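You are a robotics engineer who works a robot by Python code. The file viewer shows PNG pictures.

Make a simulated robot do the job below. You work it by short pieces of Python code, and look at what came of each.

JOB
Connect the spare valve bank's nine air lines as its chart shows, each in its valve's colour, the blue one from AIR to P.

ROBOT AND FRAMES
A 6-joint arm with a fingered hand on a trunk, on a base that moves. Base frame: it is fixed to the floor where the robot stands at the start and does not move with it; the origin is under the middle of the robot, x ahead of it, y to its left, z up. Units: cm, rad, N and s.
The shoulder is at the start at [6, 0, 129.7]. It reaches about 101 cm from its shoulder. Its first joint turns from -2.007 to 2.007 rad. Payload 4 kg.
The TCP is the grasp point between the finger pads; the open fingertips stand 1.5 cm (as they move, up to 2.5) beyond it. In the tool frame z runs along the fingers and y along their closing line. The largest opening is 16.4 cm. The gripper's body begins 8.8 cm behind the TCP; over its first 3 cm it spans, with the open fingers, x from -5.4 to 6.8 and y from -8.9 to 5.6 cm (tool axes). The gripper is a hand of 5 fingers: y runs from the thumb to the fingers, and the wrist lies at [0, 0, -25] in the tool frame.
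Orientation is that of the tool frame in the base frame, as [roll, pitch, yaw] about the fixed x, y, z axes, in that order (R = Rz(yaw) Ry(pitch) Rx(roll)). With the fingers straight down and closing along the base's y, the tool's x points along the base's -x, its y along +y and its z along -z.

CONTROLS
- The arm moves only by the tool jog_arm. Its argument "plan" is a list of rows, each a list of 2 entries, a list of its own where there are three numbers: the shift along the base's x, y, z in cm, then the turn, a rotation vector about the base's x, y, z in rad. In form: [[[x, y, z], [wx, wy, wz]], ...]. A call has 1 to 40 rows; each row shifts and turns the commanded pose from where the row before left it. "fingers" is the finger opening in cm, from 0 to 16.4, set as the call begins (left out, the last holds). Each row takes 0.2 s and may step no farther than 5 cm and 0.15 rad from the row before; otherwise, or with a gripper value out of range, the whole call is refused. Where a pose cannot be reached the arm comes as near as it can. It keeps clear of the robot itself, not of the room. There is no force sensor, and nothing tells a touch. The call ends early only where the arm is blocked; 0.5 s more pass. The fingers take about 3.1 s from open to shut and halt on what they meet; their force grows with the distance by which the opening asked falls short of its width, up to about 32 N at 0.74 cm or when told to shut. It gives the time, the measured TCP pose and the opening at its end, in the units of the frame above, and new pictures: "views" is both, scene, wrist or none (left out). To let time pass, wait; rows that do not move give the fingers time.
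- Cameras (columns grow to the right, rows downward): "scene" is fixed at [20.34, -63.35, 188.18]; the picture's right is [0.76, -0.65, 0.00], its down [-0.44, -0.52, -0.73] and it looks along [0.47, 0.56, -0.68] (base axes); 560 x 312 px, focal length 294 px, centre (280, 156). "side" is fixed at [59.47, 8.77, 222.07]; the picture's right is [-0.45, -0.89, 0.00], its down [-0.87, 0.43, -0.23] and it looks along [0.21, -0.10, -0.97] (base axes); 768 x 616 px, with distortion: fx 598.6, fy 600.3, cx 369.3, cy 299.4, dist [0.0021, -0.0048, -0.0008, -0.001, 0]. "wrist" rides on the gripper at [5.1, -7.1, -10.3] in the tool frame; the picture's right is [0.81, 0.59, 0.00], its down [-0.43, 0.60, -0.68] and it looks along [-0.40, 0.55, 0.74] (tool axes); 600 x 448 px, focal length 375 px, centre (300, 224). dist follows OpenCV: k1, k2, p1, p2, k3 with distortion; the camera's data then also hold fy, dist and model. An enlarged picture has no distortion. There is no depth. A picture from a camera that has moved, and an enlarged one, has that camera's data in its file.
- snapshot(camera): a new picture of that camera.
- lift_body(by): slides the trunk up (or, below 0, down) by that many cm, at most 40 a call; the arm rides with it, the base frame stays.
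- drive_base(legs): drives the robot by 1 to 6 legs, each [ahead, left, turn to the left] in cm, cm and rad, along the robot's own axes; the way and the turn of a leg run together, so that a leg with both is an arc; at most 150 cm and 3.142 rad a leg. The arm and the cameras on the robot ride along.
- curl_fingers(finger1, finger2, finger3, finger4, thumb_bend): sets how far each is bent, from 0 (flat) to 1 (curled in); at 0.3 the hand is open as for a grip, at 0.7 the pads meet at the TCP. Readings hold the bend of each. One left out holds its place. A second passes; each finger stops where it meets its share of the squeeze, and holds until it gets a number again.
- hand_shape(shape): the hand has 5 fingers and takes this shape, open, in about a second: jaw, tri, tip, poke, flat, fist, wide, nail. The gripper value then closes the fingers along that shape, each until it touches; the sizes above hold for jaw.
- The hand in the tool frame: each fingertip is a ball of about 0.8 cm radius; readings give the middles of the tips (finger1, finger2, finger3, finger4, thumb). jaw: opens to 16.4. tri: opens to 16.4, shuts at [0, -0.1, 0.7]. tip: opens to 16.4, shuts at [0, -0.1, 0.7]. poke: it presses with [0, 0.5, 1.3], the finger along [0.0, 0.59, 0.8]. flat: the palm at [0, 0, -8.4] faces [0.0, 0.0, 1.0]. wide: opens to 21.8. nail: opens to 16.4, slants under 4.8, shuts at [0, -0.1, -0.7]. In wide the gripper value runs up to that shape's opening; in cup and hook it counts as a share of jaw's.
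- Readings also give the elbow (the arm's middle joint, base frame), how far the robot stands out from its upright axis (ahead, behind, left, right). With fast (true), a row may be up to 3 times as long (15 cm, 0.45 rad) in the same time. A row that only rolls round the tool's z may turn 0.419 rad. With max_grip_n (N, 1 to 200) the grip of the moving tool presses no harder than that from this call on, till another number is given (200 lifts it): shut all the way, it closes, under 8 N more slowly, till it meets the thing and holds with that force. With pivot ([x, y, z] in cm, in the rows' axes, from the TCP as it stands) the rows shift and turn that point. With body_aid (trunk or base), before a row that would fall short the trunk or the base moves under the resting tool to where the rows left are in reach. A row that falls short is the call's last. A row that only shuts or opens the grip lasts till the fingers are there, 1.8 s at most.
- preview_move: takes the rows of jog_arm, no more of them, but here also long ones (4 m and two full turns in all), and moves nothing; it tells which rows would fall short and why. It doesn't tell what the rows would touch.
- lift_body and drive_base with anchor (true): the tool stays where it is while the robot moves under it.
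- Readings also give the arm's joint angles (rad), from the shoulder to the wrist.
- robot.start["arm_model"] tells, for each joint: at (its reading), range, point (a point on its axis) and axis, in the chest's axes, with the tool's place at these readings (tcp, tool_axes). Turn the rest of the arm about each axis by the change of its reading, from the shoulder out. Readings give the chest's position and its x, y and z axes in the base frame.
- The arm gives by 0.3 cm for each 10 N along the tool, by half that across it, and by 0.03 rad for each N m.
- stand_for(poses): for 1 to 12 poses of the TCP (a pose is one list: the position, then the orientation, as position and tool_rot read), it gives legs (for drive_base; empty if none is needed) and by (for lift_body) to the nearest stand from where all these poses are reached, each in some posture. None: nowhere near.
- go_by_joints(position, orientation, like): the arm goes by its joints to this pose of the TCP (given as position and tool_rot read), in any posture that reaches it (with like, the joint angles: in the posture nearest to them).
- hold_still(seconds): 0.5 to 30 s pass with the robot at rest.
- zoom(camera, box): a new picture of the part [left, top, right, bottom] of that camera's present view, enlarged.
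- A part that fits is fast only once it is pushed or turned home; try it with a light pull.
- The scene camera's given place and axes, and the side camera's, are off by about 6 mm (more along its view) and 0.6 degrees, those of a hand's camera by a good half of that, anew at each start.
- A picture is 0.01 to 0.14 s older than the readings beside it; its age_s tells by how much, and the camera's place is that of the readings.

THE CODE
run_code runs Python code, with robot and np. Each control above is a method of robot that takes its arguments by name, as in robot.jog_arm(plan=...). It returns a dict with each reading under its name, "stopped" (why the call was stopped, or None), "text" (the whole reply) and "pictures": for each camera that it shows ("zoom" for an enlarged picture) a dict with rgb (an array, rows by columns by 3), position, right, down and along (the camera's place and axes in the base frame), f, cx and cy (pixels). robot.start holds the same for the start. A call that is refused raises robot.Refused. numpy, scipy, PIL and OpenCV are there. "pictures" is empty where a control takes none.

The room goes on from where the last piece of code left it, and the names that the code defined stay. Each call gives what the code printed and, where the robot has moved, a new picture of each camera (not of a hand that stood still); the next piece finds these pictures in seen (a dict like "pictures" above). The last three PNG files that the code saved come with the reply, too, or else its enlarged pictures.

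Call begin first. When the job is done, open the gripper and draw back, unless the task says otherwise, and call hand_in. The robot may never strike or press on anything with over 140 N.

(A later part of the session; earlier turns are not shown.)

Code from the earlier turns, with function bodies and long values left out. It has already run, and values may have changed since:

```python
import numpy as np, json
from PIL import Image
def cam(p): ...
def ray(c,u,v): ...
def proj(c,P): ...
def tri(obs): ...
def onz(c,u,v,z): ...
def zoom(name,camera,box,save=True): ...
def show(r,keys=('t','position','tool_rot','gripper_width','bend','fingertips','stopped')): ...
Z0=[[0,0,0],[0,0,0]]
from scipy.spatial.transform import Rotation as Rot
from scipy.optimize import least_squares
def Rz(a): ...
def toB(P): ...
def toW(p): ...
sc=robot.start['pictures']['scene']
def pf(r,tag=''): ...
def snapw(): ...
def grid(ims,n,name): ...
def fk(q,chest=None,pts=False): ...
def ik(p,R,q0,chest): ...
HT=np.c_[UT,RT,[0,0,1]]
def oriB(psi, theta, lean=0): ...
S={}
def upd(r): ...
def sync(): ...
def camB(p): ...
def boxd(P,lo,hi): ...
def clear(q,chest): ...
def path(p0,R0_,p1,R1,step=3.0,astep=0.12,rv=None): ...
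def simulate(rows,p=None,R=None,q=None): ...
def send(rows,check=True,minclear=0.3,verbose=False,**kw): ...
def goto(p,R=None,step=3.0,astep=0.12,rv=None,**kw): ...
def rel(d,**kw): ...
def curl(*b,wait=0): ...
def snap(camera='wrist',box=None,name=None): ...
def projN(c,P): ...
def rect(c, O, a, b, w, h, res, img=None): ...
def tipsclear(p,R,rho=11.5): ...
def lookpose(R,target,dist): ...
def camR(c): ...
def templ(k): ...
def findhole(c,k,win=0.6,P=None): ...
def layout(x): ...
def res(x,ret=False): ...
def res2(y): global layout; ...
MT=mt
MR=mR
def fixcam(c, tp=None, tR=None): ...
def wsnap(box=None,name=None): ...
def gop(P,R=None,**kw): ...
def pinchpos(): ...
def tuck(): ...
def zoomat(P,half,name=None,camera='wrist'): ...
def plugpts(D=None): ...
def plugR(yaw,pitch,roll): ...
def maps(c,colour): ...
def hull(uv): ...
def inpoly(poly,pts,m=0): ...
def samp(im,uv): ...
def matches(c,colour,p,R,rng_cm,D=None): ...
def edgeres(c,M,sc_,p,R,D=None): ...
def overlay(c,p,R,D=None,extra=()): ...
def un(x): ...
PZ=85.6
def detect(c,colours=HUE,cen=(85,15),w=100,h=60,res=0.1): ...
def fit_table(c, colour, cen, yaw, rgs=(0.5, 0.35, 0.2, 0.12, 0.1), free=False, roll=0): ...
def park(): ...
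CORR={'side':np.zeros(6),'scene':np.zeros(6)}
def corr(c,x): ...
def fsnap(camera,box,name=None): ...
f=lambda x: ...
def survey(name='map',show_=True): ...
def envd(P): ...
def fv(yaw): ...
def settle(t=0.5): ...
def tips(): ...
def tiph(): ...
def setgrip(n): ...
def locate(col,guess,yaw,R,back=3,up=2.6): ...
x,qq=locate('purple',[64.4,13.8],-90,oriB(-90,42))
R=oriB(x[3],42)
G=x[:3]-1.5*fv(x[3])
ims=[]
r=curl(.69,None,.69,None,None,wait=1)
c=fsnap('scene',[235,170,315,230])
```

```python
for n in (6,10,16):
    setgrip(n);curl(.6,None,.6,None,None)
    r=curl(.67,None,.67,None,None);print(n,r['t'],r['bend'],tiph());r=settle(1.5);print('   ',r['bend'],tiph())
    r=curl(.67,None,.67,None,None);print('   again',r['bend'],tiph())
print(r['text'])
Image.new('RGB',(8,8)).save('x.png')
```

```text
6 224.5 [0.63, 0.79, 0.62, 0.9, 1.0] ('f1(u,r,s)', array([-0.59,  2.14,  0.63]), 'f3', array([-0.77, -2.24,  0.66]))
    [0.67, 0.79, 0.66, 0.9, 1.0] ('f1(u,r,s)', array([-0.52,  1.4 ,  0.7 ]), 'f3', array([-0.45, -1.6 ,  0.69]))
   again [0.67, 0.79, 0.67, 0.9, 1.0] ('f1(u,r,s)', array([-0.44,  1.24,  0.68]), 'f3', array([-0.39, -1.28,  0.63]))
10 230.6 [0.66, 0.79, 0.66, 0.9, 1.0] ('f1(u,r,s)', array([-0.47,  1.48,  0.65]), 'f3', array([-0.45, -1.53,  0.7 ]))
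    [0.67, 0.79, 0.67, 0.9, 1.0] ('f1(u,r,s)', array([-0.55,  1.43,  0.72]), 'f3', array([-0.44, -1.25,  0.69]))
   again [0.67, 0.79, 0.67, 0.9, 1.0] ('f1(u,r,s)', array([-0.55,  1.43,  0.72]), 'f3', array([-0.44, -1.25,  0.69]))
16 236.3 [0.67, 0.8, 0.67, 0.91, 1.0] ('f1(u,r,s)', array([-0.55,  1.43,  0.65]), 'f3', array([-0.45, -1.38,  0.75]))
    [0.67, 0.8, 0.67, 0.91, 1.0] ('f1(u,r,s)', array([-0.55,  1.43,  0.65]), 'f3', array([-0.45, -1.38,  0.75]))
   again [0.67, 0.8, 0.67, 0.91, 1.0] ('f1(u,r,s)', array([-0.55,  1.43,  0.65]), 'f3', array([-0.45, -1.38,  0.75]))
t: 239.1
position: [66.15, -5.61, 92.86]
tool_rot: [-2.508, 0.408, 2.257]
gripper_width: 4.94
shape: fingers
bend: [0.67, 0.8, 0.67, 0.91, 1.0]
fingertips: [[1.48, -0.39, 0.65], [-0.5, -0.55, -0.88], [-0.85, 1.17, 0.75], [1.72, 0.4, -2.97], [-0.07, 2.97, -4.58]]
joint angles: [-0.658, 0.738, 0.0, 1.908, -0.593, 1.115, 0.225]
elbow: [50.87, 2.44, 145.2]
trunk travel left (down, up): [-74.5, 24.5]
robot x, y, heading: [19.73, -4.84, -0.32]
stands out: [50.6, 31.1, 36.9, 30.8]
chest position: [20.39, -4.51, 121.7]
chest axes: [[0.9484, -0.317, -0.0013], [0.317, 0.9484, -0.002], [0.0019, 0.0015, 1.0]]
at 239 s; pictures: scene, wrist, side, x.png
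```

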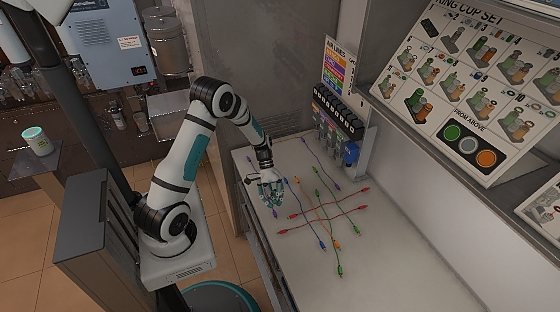

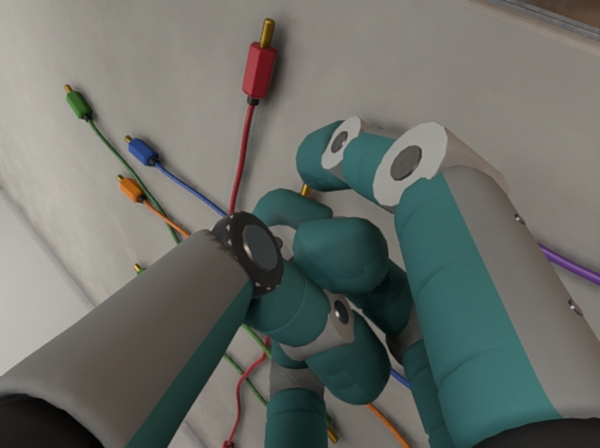

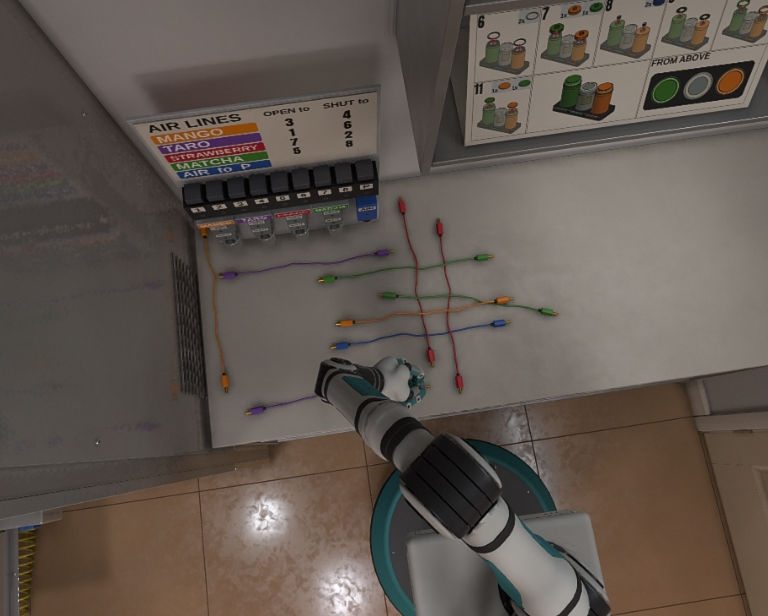

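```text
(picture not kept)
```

```python
def HTa(az):
    u=np.array([np.cos(np.radians(az)),np.sin(np.radians(az)),0]);return np.c_[u,np.cross([0,0,1],u),[0,0,1]]
def ori(psi,theta,lean=0,az=198): return oriB(psi,theta,lean)@HT@HTa(az).T
H198=HTa(198)
def tiph(): return ' '.join(n+str(t.round(2).tolist()) for n,t in zip(('f1','f2','f3','f4','th'),np.array(S['r']['fingertips'])@H198))
PINT=H198@np.array([0.5,0,0.7])
rel([0,0,5]);setgrip(200)
curl(.5,.5,.5,.5,.5)
upd(robot.hand_shape(shape='poke'));settle(1);print(tiph())
curl(None,None,.62,None,.62,wait=0.5);print(tiph(),S['r']['bend'])
R=ori(-94.5,0);G=x[:3]-1.9*fv(x[3])
gop(G+[0,0,6],R,verbose=True);gop(G+[0,0,2.5],R);settle()
c=zoomat(x[:3]-fv(x[3]),3);x2,qq=fit_table(c,'purple',x[:3]-1.375*fv(x[3]),x[3]);print(x,x2,qq)
grid([overlay(c,x2[:3],plugR(*x2[3:]))],1,'o.png')
```

```text
f1[-2.16, 1.56, -3.27] f2[-2.21, -1.55, -3.1] f3[0.91, -2.58, -3.17] f4[2.76, 0.1, -3.28] th[-0.03, 0.03, 0.62]
f1[-2.16, 1.56, -3.27] f2[-2.21, -1.55, -3.1] f3[0.31, -0.72, -1.51] f4[2.76, 0.1, -3.28] th[0.74, 2.17, 0.47] [0.76, 0.75, 0.77, 0.75, 0.63]
at [64.84 16.24 92.18] dev [ 0.17  0.14 -0.12] [-0.003 -0.     0.003] q [-0.36  0.46  0.    2.22 -0.    0.46  0.12] None
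[ 64.486  13.703  85.598 -94.505   0.3     2.421] [ 64.523  13.792  85.599 -93.567   0.065   0.101] (89, 0.004)
at 249 s; pictures: scene, wrist, side, o.png
```

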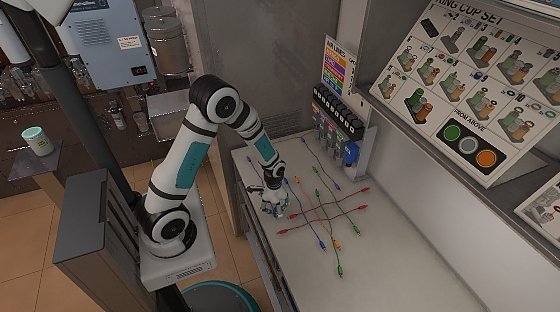

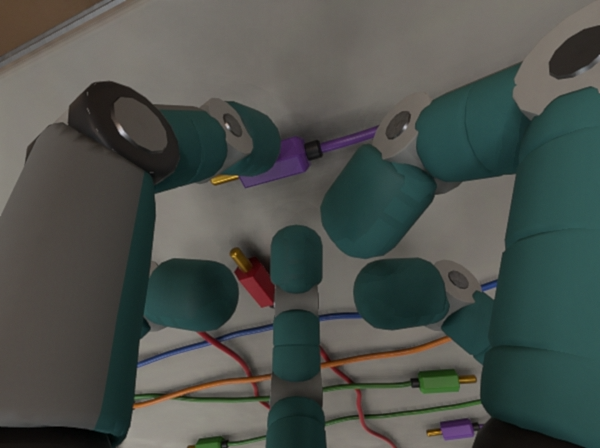

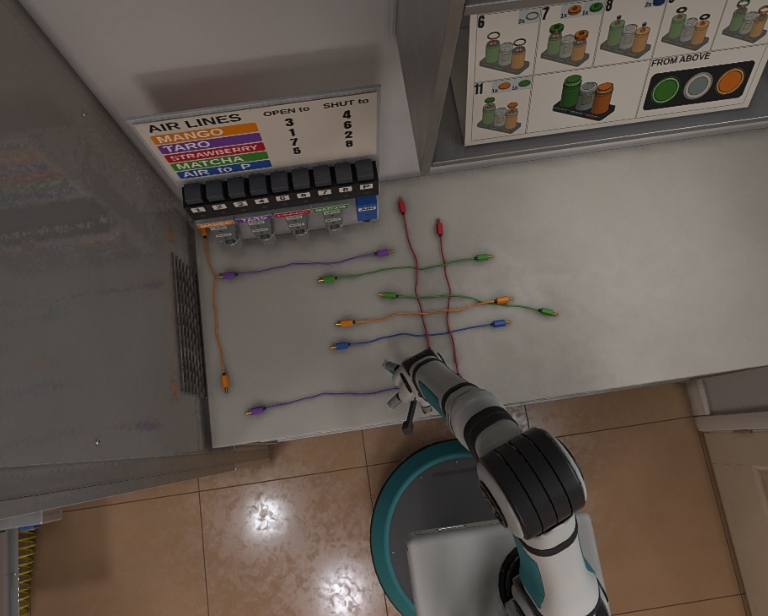

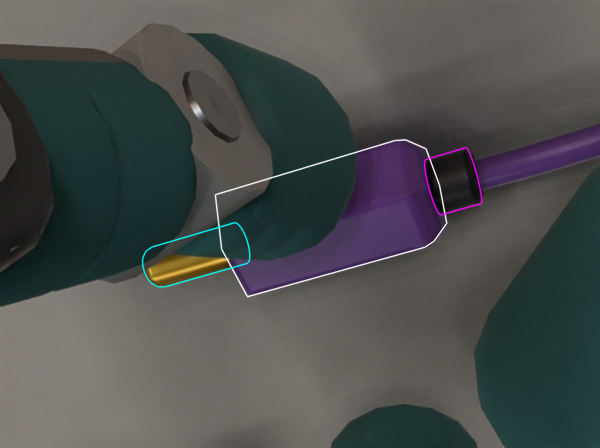

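```python
rel([0,0,4])
curl(None,None,.62,None,None,wait=0.5);print(tiph(),S['r']['bend'])
for b in (0.7,0.62,0.55,0.62):
    curl(None,None,None,b,None);print(b,tiph(),S['r']['bend']);settle(1);print('   ',tiph())
Image.new('RGB',(8,8)).save('x.png')
```

```text
f1[-2.21, 1.62, -3.21] f2[-2.21, -1.55, -3.1] f3[0.64, -2.24, 0.68] f4[2.76, 0.1, -3.28] th[0.72, 2.18, 0.59] [0.76, 0.75, 0.62, 0.75, 0.63]
0.7 f1[-2.21, 1.62, -3.21] f2[-2.21, -1.55, -3.1] f3[0.64, -2.24, 0.68] f4[0.35, 0.02, -2.54] th[0.72, 2.18, 0.59] [0.76, 0.75, 0.62, 0.83, 0.63]
    f1[-2.21, 1.62, -3.21] f2[-2.21, -1.55, -3.1] f3[0.64, -2.24, 0.68] f4[-1.01, -0.02, -1.84] th[0.72, 2.18, 0.59]
0.62 f1[-2.21, 1.62, -3.21] f2[-2.21, -1.55, -3.1] f3[0.64, -2.24, 0.68] f4[2.41, -0.06, 0.59] th[0.76, 2.21, 0.56] [0.76, 0.75, 0.62, 0.62, 0.62]
    f1[-2.21, 1.62, -3.21] f2[-2.21, -1.55, -3.1] f3[0.64, -2.24, 0.68] f4[2.39, 0.04, 0.57] th[0.69, 2.27, 0.74]
0.55 f1[-2.21, 1.62, -3.21] f2[-2.21, -1.55, -3.1] f3[0.64, -2.24, 0.68] f4[3.73, 0.03, 0.65] th[0.69, 2.27, 0.74] [0.76, 0.75, 0.62, 0.55, 0.62]
    f1[-2.21, 1.62, -3.21] f2[-2.21, -1.55, -3.1] f3[0.64, -2.24, 0.68] f4[3.95, -0.05, 0.66] th[0.69, 2.27, 0.74]
0.62 f1[-2.21, 1.62, -3.21] f2[-2.21, -1.55, -3.1] f3[0.64, -2.24, 0.68] f4[2.45, -0.07, 0.64] th[0.69, 2.27, 0.74] [0.76, 0.75, 0.62, 0.62, 0.63]
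    f1[-2.21, 1.62, -3.21] f2[-2.21, -1.55, -3.1] f3[0.64, -2.24, 0.68] f4[2.42, 0.01, 0.72] th[0.69, 2.27, 0.74]
at 259 s; pictures: scene, wrist, side, x.png
```

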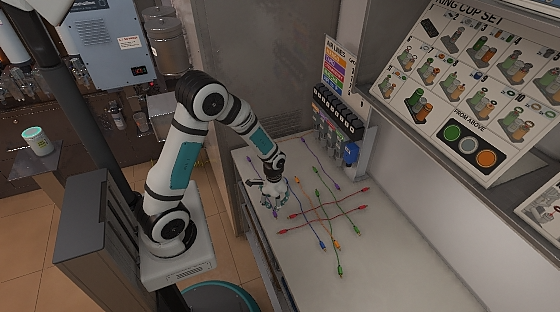

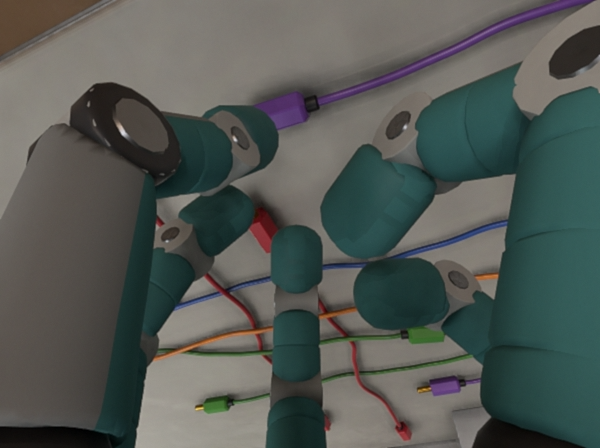

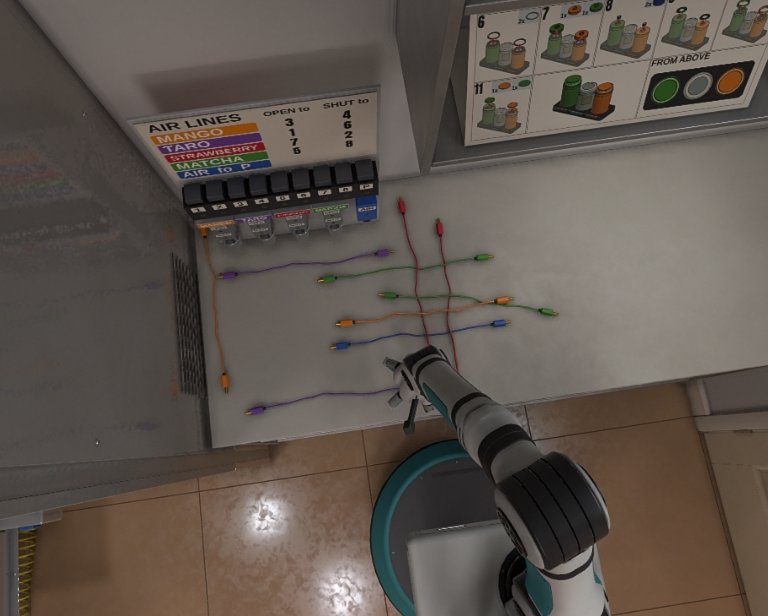

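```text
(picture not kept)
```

```python
AZ=270;HZ=HTa(AZ)
def ori(psi,theta,lean=0,az=AZ): return oriB(psi,theta,lean)@HT@HTa(az).T
def tiph(): return ' '.join(n+str(t.round(2).tolist()) for n,t in zip(('f1','f2','f3','f4','th'),np.array(S['r']['fingertips'])@HZ))
PINT=HZ@np.array([0.5,0,0.7])
def fingers(w,n=10,**kw): return upd(robot.jog_arm(plan=[Z0]*n,fingers=w,**kw))
rel([3,0,3])
upd(robot.hand_shape(shape='nail'));fingers(4.2,14);print(tiph(),S['r']['bend'])
curl(.62,None,None,.62,None,wait=1);print(tiph(),S['r']['bend'])
setgrip(10)
for b in (.62,.65):
    curl(None,None,None,None,b);print(b,tiph(),S['r']['bend']);settle(1);print('   ',tiph())
curl(None,.62,.62,None,None);print(tiph(),S['r']['bend']);settle(1);print('   ',tiph())
Image.new('RGB',(8,8)).save('x.png')
```

```text
f1[3.72, 11.25, -1.12] f2[-2.33, 1.68, -0.76] f3[-2.31, -1.73, -0.69] f4[3.69, -11.3, -1.11] th[2.93, -0.05, -0.84] [0.0, 0.65, 0.65, 0.0, 0.54]
f1[1.09, 3.51, 1.3] f2[-2.33, 1.68, -0.76] f3[-2.31, -1.73, -0.69] f4[0.86, -2.87, 1.12] th[2.88, 0.0, -0.8] [0.54, 0.65, 0.65, 0.57, 0.51]
0.62 f1[0.76, 2.28, 0.73] f2[-2.33, 1.68, -0.76] f3[-2.31, -1.73, -0.69] f4[0.77, -2.32, 0.71] th[1.96, -0.05, 0.07] [0.62, 0.65, 0.65, 0.62, 0.61]
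    f1[0.83, 2.26, 0.66] f2[-2.33, 1.68, -0.76] f3[-2.31, -1.73, -0.69] f4[0.77, -2.32, 0.71] th[2.37, -0.05, 0.66]
0.65 f1[0.83, 2.26, 0.66] f2[-2.33, 1.68, -0.76] f3[-2.31, -1.73, -0.69] f4[0.77, -2.32, 0.71] th[1.86, 0.05, 0.66] [0.62, 0.65, 0.65, 0.62, 0.65]
    f1[0.83, 2.26, 0.66] f2[-2.33, 1.68, -0.76] f3[-2.31, -1.73, -0.69] f4[0.77, -2.32, 0.71] th[1.86, 0.05, 0.66]
f1[0.83, 2.26, 0.66] f2[-1.76, 1.26, -0.37] f3[-1.77, -1.3, -0.41] f4[0.77, -2.32, 0.71] th[1.86, 0.05, 0.66] [0.62, 0.68, 0.68, 0.62, 0.65]
    f1[0.83, 2.26, 0.66] f2[-1.41, 1.0, 0.01] f3[-1.36, -0.95, -0.04] f4[0.77, -2.32, 0.71] th[1.86, 0.05, 0.66]
at 276 s; pictures: scene, wrist, side, x.png
```

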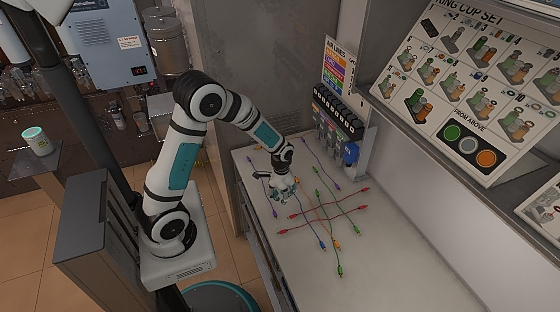

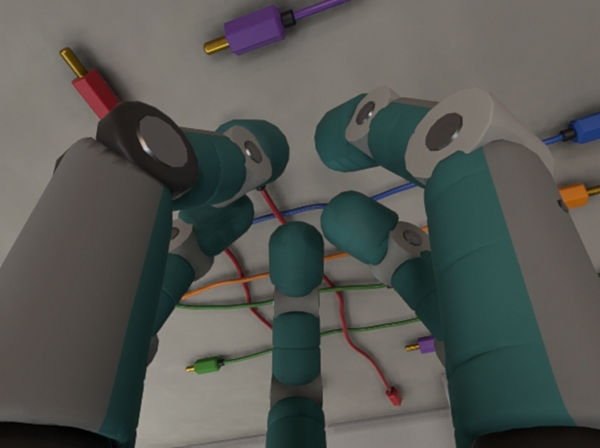

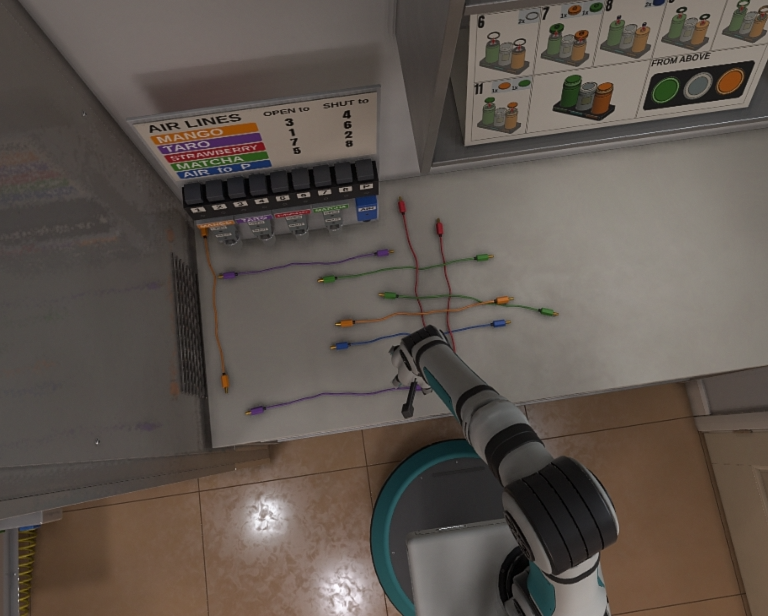

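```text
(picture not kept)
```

```python
def prep():
    setgrip(200);upd(robot.hand_shape(shape='nail'));fingers(4.2,14)
    curl(.62,None,None,.62,None,wait=1.5);curl(.62,None,None,.62,None)
prep();print(tiph())
x=x2;R=ori(x[3],0);G=x[:3]-1.85*fv(x[3]);G[2]=85.85
gop(G+[0,0,6],R,verbose=True);gop(G+[0,0,2.0],R);settle()
c=zoomat(x[:3]-fv(x[3]),3);x2,qq=fit_table(c,'purple',x[:3]-1.375*fv(x[3]),x[3]);print(x,x2,qq,c['tp']-S['cp'])
ims=[overlay(c,x2[:3],plugR(*x2[3:]))]
G=x2[:3]-1.85*fv(x2[3]);G[2]=85.85;G-=(c['tp']-S['cp'])
gop(G,R,step=0.7,verbose=True);setgrip(10);print(tiph(),tips()[[0,3,4]].round(2).tolist())
ims.append(zoomat(pinchpos()+0.5*fv(x[3]),3)['rgb'])
r=curl(.69,None,None,.69,None,wait=1);print(r['bend'],tiph(),(S['p']-S['cp']).round(2))
ims.append(zoomat(pinchpos()+0.5*fv(x[3]),3)['rgb'])
for dz in (1,5):
    rel([0,0,dz],step=0.7);settle();print(tiph(),S['r']['bend']);ims.append(zoomat(pinchpos()+0.5*fv(-90),3)['rgb'])
c=fsnap('scene',[240,175,310,225]);ims.append(c['rgb'])
grid(ims,3,'o.png')
```

```text
f1[0.77, 2.34, 0.67] f2[-2.4, 1.68, -0.73] f3[-2.31, -1.68, -0.68] f4[0.8, -2.41, 0.69] th[2.87, 0.01, -0.84]
at [64.72 16.06 92.46] dev [ 0.05 -0.08 -0.09] [-0.     0.    -0.001] q [-0.36  0.45  0.    2.22  0.    0.47 -1.15] None
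[ 64.523  13.792  85.599 -93.567   0.065   0.101] [ 64.465  13.848  85.604 -93.353  -0.113  -4.936] (138, 0.014) [0.015 0.049 0.035]
at [64.68 16.22 86.65] dev [0.09 0.07 0.13] [ 0.    -0.005 -0.005] q [-0.36  0.61  0.    2.19 -0.    0.34 -1.14] None
f1[0.78, 2.19, 0.54] f2[-2.4, 1.68, -0.73] f3[-2.31, -1.68, -0.68] f4[0.7, -2.32, 0.63] th[2.87, 0.01, -0.84] [[62.47, 15.57, 85.98], [66.97, 15.35, 85.88], [64.51, 13.34, 87.35]]
[0.63, 0.64, 0.65, 0.63, 0.5] f1[0.68, 2.12, 0.56] f2[-2.4, 1.68, -0.73] f3[-2.31, -1.68, -0.68] f4[0.75, -2.13, 0.64] th[2.87, 0.01, -0.84] [ 0.18 -0.04  0.01]
f1[0.68, 2.41, 0.73] f2[-2.4, 1.68, -0.73] f3[-2.31, -1.68, -0.68] f4[0.57, -2.29, 0.74] th[2.87, 0.01, -0.84] [0.62, 0.64, 0.65, 0.62, 0.5]
f1[0.68, 2.41, 0.73] f2[-2.4, 1.68, -0.73] f3[-2.31, -1.68, -0.68] f4[0.57, -2.29, 0.74] th[2.87, 0.01, -0.84] [0.62, 0.64, 0.65, 0.62, 0.5]
at 297 s; pictures: scene, wrist, side, o.png
```

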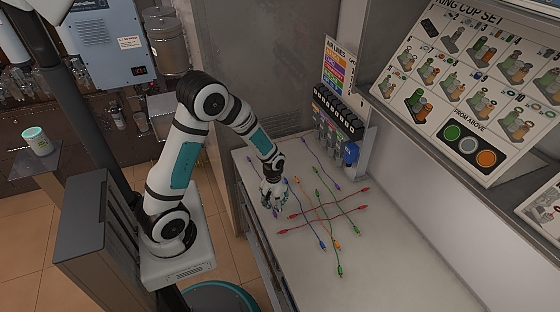

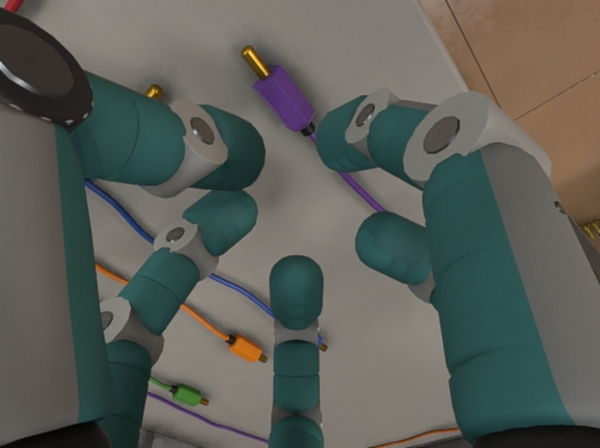

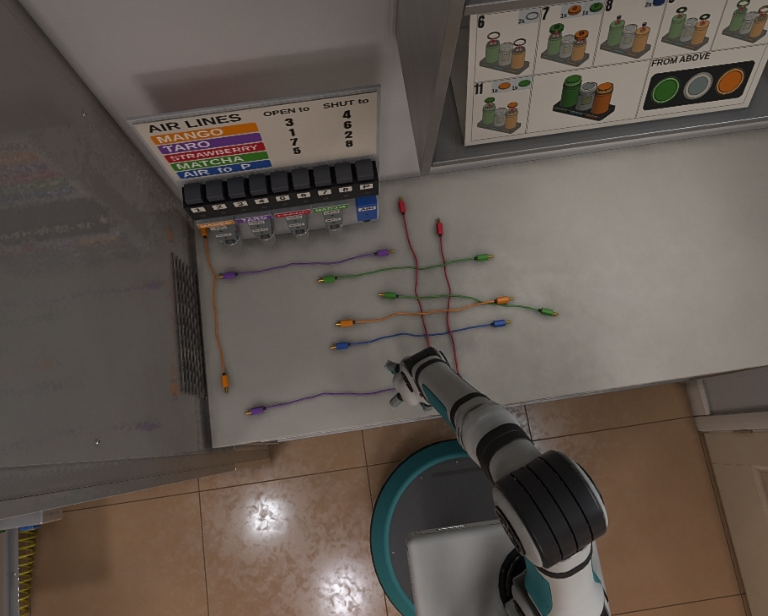

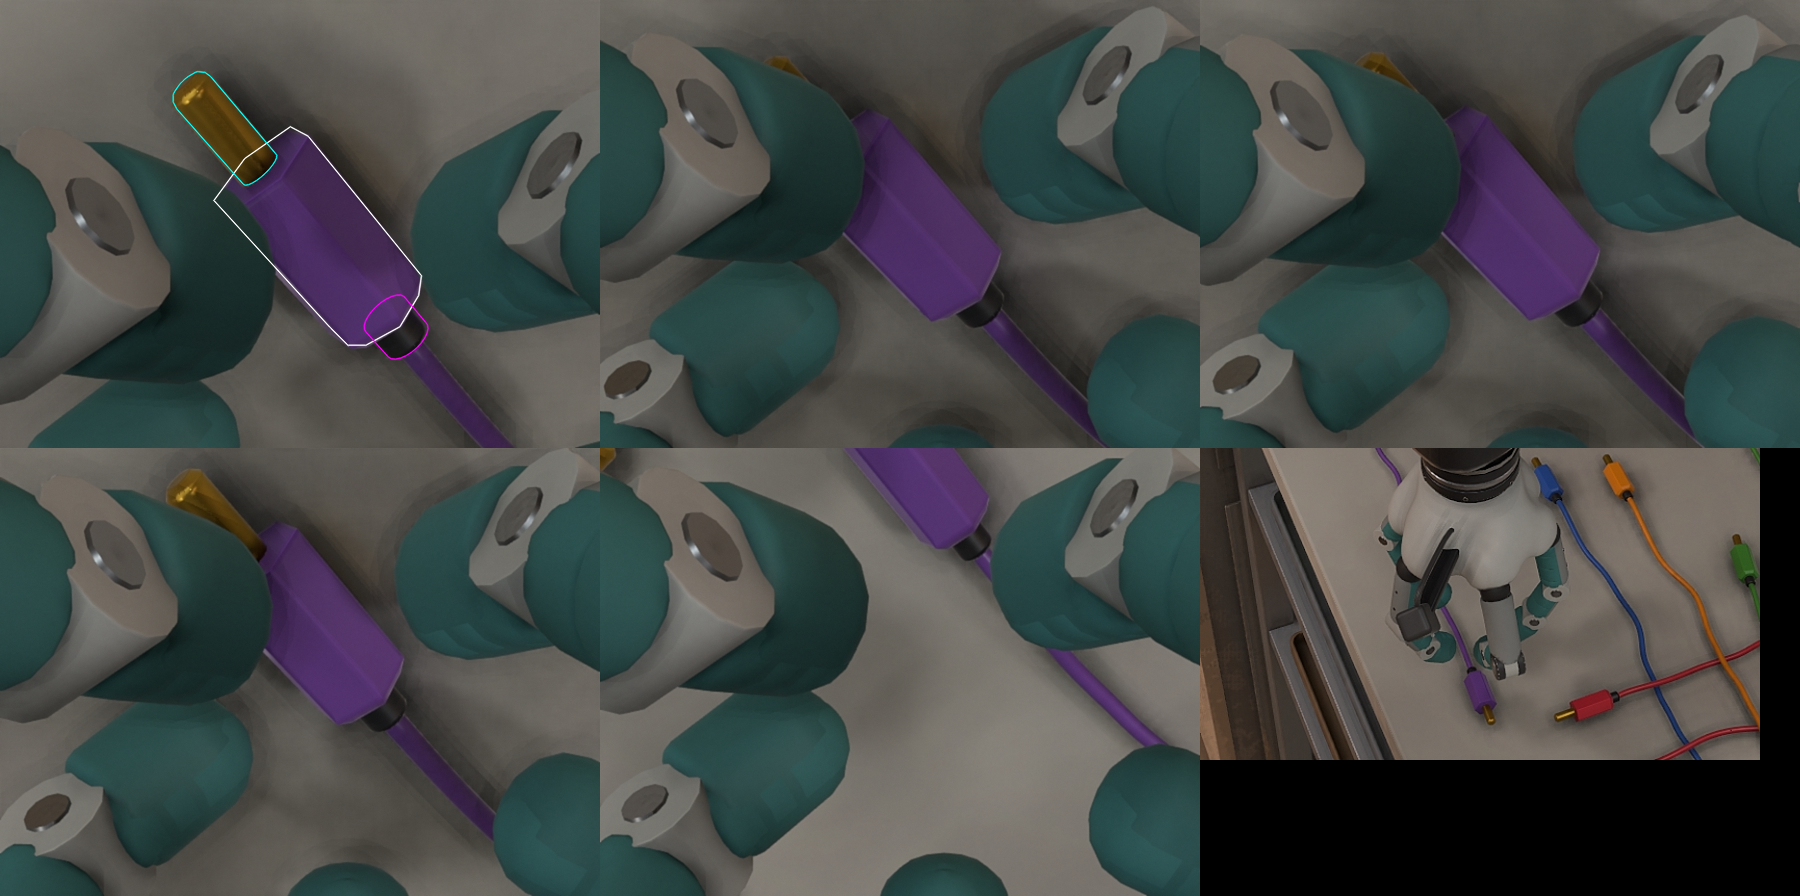

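```python
G[2]=86.08
curl(.62,None,None,.62,None)
gop(G,R,step=1.0,verbose=True);print(tiph(),tips()[[0,3,4]].round(2).tolist())
ims=[]
r=curl(.69,None,None,.69,None,wait=1);print(r['bend'],tiph(),(S['p']-S['cp']).round(2))
ims.append(zoomat(pinchpos()+0.5*fv(x[3]),3)['rgb'])
for dz in (1,5):
    rel([0,0,dz],step=0.7);settle();print(tiph(),S['r']['bend']);ims.append(zoomat(pinchpos()+0.5*fv(-90),3)['rgb'])
c=fsnap('scene',[240,175,310,225]);ims.append(c['rgb'])
grid(ims,2,'o.png')
```

```text
at [64.71 16.14 86.61] dev [ 0.12 -0.   -0.17] [ 0.001  0.001 -0.007] q [-0.36  0.61  0.    2.19  0.    0.34 -1.15] None
f1[0.74, 2.29, 0.58] f2[-2.4, 1.68, -0.73] f3[-2.31, -1.68, -0.68] f4[0.78, -2.32, 0.74] th[2.87, 0.01, -0.84] [[62.37, 15.56, 86.03], [66.97, 15.2, 85.87], [64.5, 13.28, 87.45]]
[0.66, 0.64, 0.65, 0.66, 0.5] f1[0.4, 1.4, 0.85] f2[-2.4, 1.68, -0.73] f3[-2.31, -1.68, -0.68] f4[0.4, -1.36, 0.86] th[2.87, 0.01, -0.84] [ 0.09 -0.07 -0.01]
f1[0.22, 1.0, 0.67] f2[-2.4, 1.68, -0.73] f3[-2.31, -1.68, -0.68] f4[0.29, -0.96, 0.68] th[2.87, 0.01, -0.84] [0.69, 0.64, 0.65, 0.69, 0.5]
f1[0.22, 1.0, 0.67] f2[-2.4, 1.68, -0.73] f3[-2.31, -1.68, -0.68] f4[0.29, -0.96, 0.68] th[2.87, 0.01, -0.84] [0.69, 0.64, 0.65, 0.69, 0.5]
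at 306 s; pictures: scene, wrist, side, o.png
```

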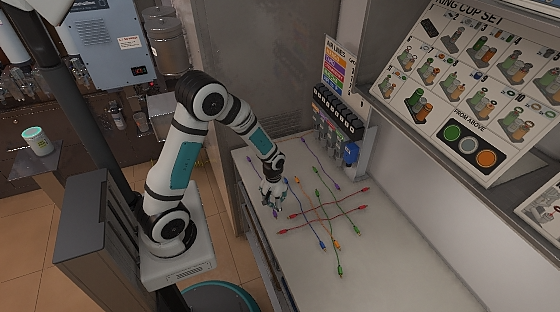

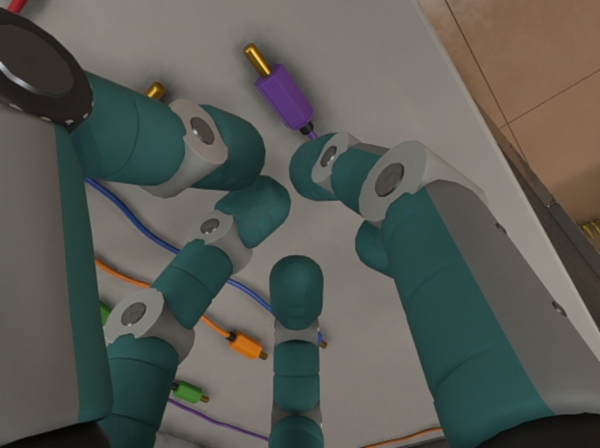

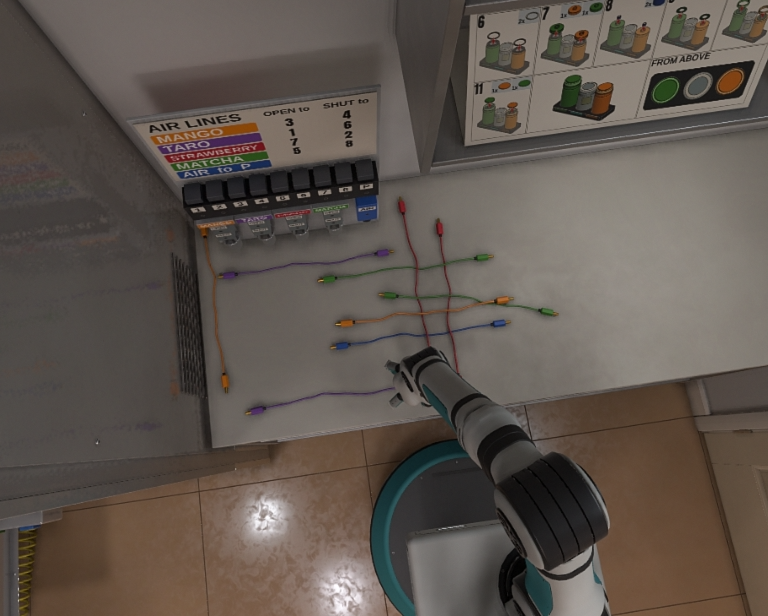

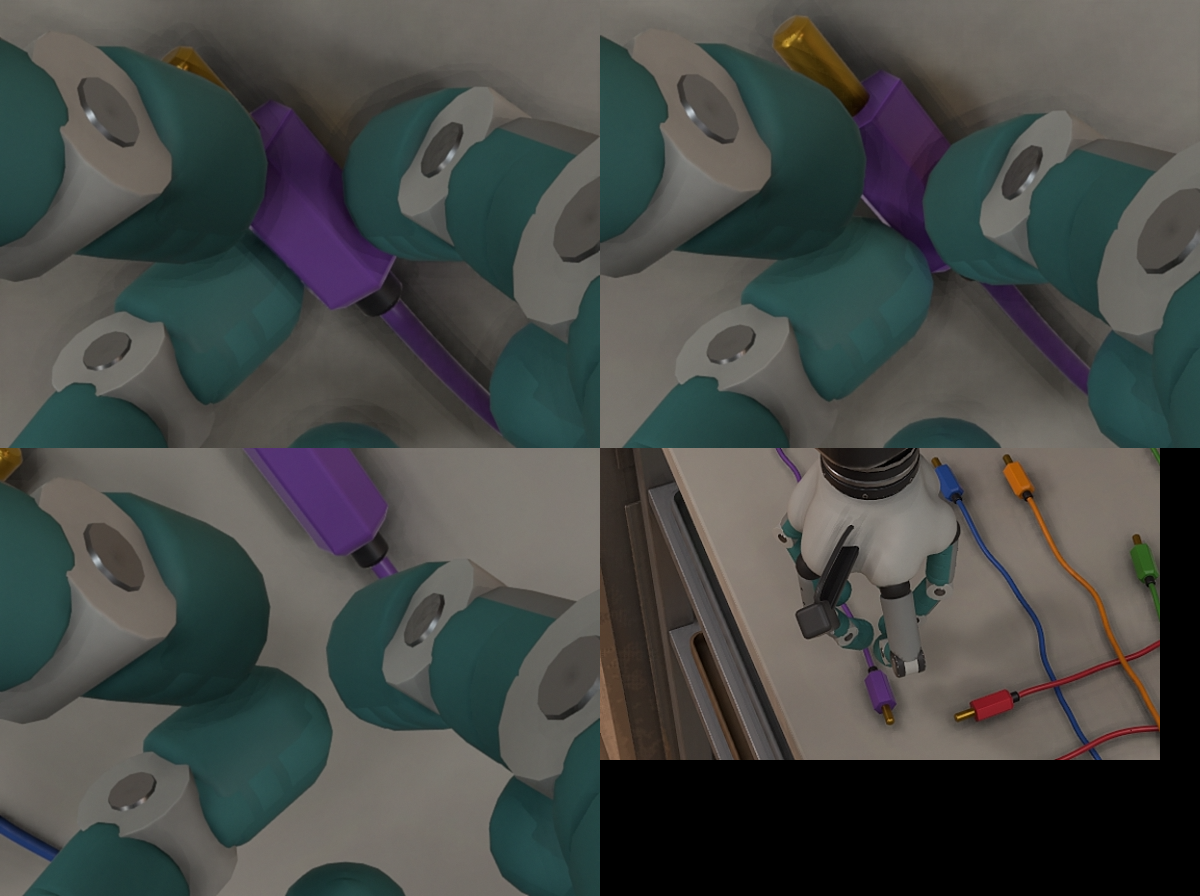

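```python
def tipt(): return ' '.join(n+str(t) for n,t in zip(('f1','f2','f3','f4','th'),S['r']['fingertips']))
setgrip(200);rel([0,0,3])
upd(robot.hand_shape(shape='nail'));fingers(2.8,14);print(tipt())
x=x2;R=ori(x[3],0,az=180)
G=x[:3]-1.3*fv(x[3])
goto([G[0],G[1],92],R,verbose=True)
goto([G[0],G[1],87.2],R);settle()
c=zoomat(x[:3]-fv(x[3]),3);x2,qq=fit_table(c,'purple',x[:3]-1.375*fv(x[3]),x[3]);print(x,x2,qq,c['tp']-S['cp'])
ims=[overlay(c,x2[:3],plugR(*x2[3:]))]
print(tips().round(1))
grid(ims,1,'o.png')
```

```text
f1[11.26, -3.7, -1.09] f2[1.22, 1.82, -0.69] f3[-1.25, 1.84, -0.75] f4[-11.22, -3.71, -1.14] th[0.01, -2.23, -0.62]
at [64.5  14.98 91.65] dev [-0.04 -0.17 -0.35] [-0.009  0.002  0.001] q [-0.34  0.46  0.    2.23 -0.02  0.45  0.41] None
[ 64.465  13.848  85.604 -93.353  -0.113  -4.936] [ 64.581  13.863  85.673 -95.571   0.04    0.135] (115, 0.007) [ 0.079 -0.08  -0.215]
[[61.5 26.5 87.8]
 [66.5 16.2 87.5]
 [66.4 13.7 87.6]
 [60.3  4.  88. ]
 [62.4 15.2 87.4]]
at 317 s; pictures: scene, wrist, side, o.png
```

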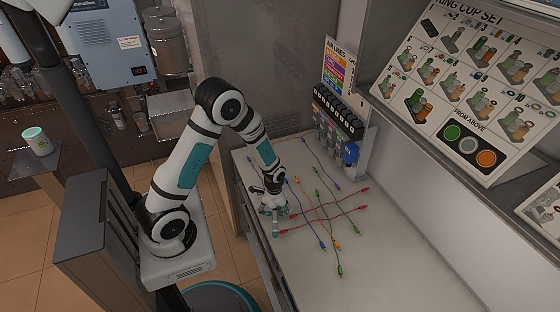

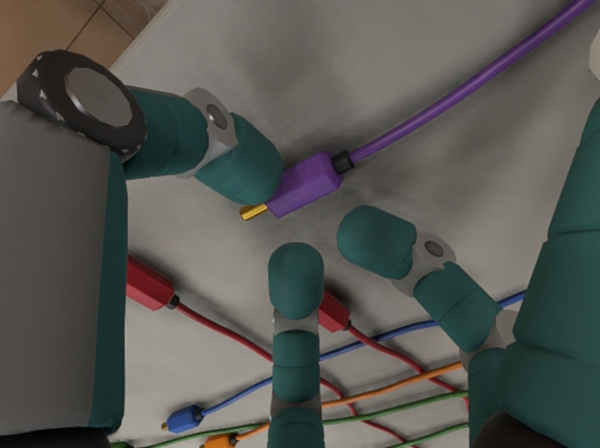

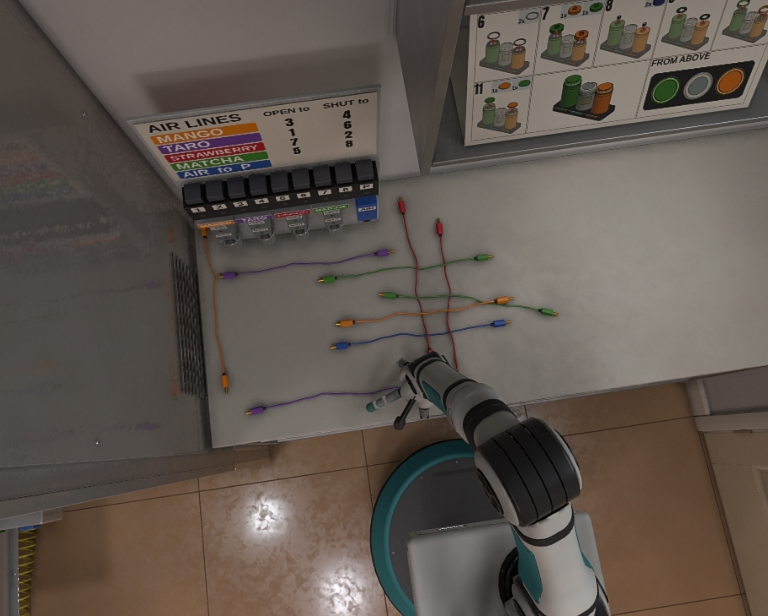

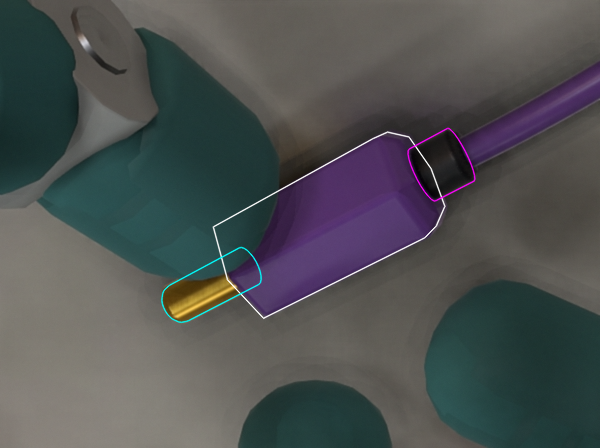

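```python
ims=[]
G=x2[:3]-1.3*fv(x2[3]);d=G-c['tp'];d[2]=0
rel(d+[0,0,-1.0]);print(S['p'].round(2),tips()[[1,2,4],2].round(2))
for k in range(4):
    rel([0,0,-0.25]);print(S['p'].round(2),(S['p']-S['cp']).round(2),tips()[[1,2,4],2].round(2),[t[2] for t in S['r']['fingertips']])
ims.append(zoomat(S['p']+[0,0,0.6],3)['rgb'])
r=fingers(0,10,max_grip_n=5);print(r['gripper_width'],tipt());r=settle(1.5);print(r['gripper_width'],tipt())
ims.append(zoomat(S['p']+[0,0,0.6],3)['rgb'])
for dz in (0.8,5):
    rel([0,0,dz],step=0.8);r=settle();print(r['gripper_width'],tipt());ims.append(zoomat(S['p']+[0,0,0.6],3)['rgb'])
grid(ims,2,'o.png')
```

```text
[64.64 15.   85.8 ] [86.47 86.56 86.42]
[64.62 15.2  85.55] [-0.01 -0.04 -0.4 ] [86.23 86.31 86.17] [-1.09, -0.69, -0.75, -1.14, -0.62]
[64.6  15.15 85.43] [-0.03 -0.09 -0.27] [86.11 86.19 86.05] [-1.09, -0.69, -0.75, -1.14, -0.62]
[64.65 15.17 85.14] [ 0.02 -0.06 -0.31] [85.82 85.9  85.76] [-1.09, -0.69, -0.75, -1.14, -0.62]
[64.66 15.18 84.94] [ 0.03 -0.06 -0.26] [85.72 85.7  85.66] [-1.09, -0.79, -0.75, -1.14, -0.72]
1.75 f1[10.76, -3.46, -0.58] f2[0.91, 1.26, -0.86] f3[-0.91, 1.34, -0.82] f4[-10.6, -3.34, -0.54] th[0.05, -1.43, -0.84]
1.74 f1[10.76, -3.46, -0.58] f2[1.04, 1.35, -0.84] f3[-0.91, 1.34, -0.82] f4[-10.6, -3.34, -0.54] th[0.05, -1.43, -0.84]
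1.74 f1[10.16, -3.31, -0.21] f2[1.04, 1.35, -0.84] f3[-0.91, 1.34, -0.82] f4[-10.21, -3.36, -0.21] th[0.05, -1.43, -0.84]
1.74 f1[10.16, -3.31, -0.21] f2[0.91, 1.31, -0.91] f3[-0.91, 1.34, -0.82] f4[-10.21, -3.36, -0.21] th[0.03, -1.6, -0.78]
at 326 s; pictures: scene, wrist, side, o.png
```

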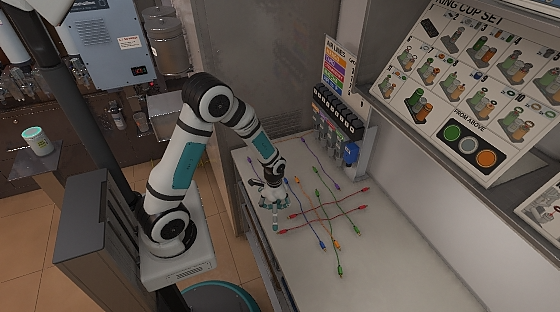

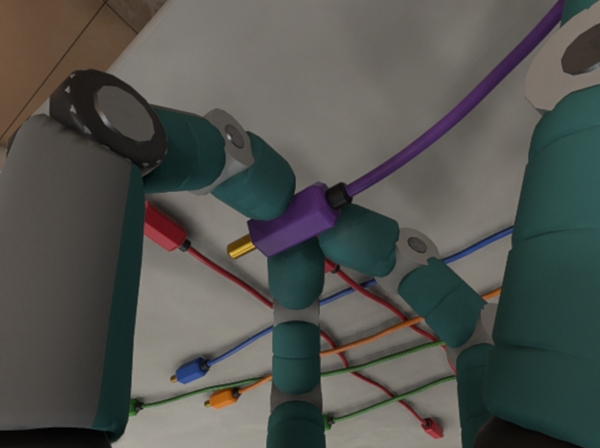

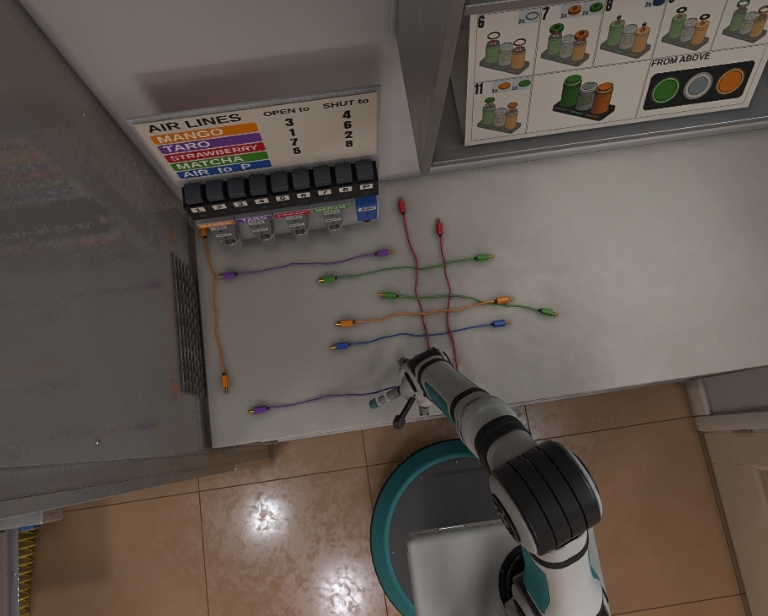

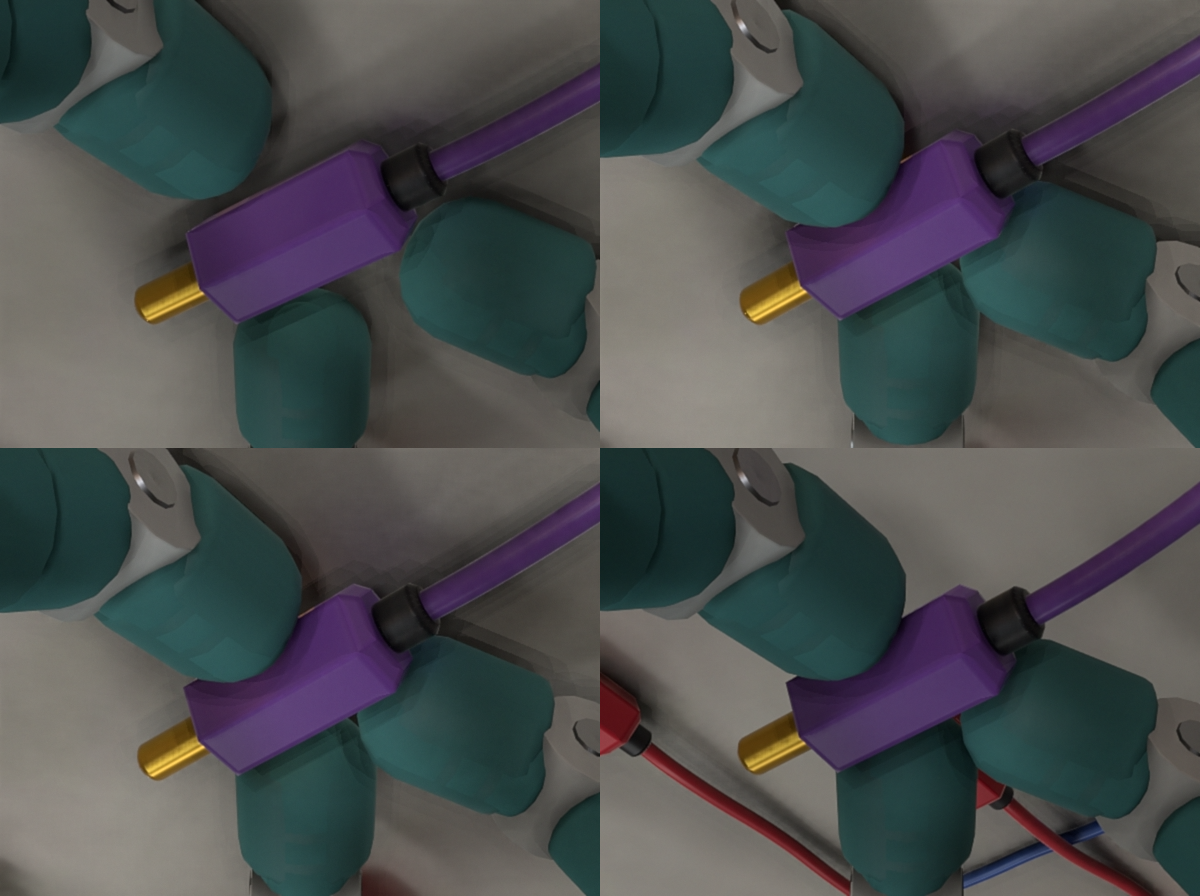

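```python
def fit_free(views,colour,p0,R0_,rgs=(0.5,0.35,0.2,0.12,0.08),sig=(1.0,25)):
    # views: list of cameras in one frame; returns p (front-face centre), R
    x=np.zeros(6);un=lambda x:(p0+x[:3],R0_@Rot.from_rotvec(x[3:]).as_matrix())
    for rg in rgs:
        p,R=un(x);Ms=[matches(c,colour,p,R,rg) for c in views]
        f=lambda x:np.concatenate([edgeres(c,M,s_,*un(x))/0.03 for c,(M,s_) in zip(views,Ms)]+[x[:3]/sig[0],x[3:]/np.radians(sig[1])])
        so=least_squares(f,x,loss='cauchy',f_scale=rg/0.1);x=so.x
    n=sum(len(M) for M,_ in Ms)
    return (*un(x),([len(M) for M,_ in Ms],round(float(np.median(np.abs(so.fun[:n]))*0.03),3) if n else 9))
def toolcam(c):
    d=dict(c);d.update(position=MT,right=MR[:,0],down=MR[:,1],along=MR[:,2]);return d
def handview(): return toolcam(snap('wrist',[200,110,400,259]))
c=handview();pT,RT_,qq=fit_free([c],'purple',np.array([-1.3,0,-0.7]),plugR(180,0,0));print(pT,RT_[:,0],qq)
ims=[overlay(c,pT,RT_)];ims2=[]
rel([3,0,2])
def sceneat(P,half=5): 
    c0=corr(camB(sc),CORR['scene']);uv,z=projN(c0,P);h=max(half*c0['f']/z,26);w=h*560/312
    return fsnap('scene',[uv[0]-w,uv[1]-h,uv[0]+w,uv[1]+h])
for b in (0.58,0.64,0.67,0.70):
    curl(b,None,None,None,None,wait=3 if b>0.6 else 25);print(b,S['r']['bend'],tipt())
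    ims.append(handview()['rgb']);ims2.append(sceneat(S['p'])['rgb'])
grid(ims+ims2[-1:],3,'o.png')
```

```text
[-1.425 -0.056 -0.548] [-0.999 -0.043 -0.025] ([108], 0.005)
0.58 [0.25, 0.72, 0.72, 0.15, 0.6] f1[9.08, -2.87, 0.56] f2[0.91, 1.31, -0.91] f3[-0.85, 1.1, -0.77] f4[-10.21, -3.36, -0.21] th[0.03, -1.6, -0.78]
0.64 [0.32, 0.72, 0.72, 0.15, 0.6] f1[8.09, -2.63, 1.0] f2[0.91, 1.31, -0.91] f3[-0.85, 1.1, -0.77] f4[-10.21, -3.36, -0.21] th[0.03, -1.6, -0.78]
0.67 [0.37, 0.72, 0.72, 0.15, 0.6] f1[6.97, -2.28, 1.25] f2[0.91, 1.31, -0.91] f3[-0.85, 1.1, -0.77] f4[-10.21, -3.36, -0.21] th[0.03, -1.6, -0.78]
0.7 [0.41, 0.72, 0.72, 0.15, 0.6] f1[6.21, -1.97, 1.49] f2[0.91, 1.31, -0.91] f3[-0.85, 1.1, -0.77] f4[-10.21, -3.36, -0.21] th[0.03, -1.6, -0.78]
at 365 s; pictures: scene, wrist, side, o.png
```

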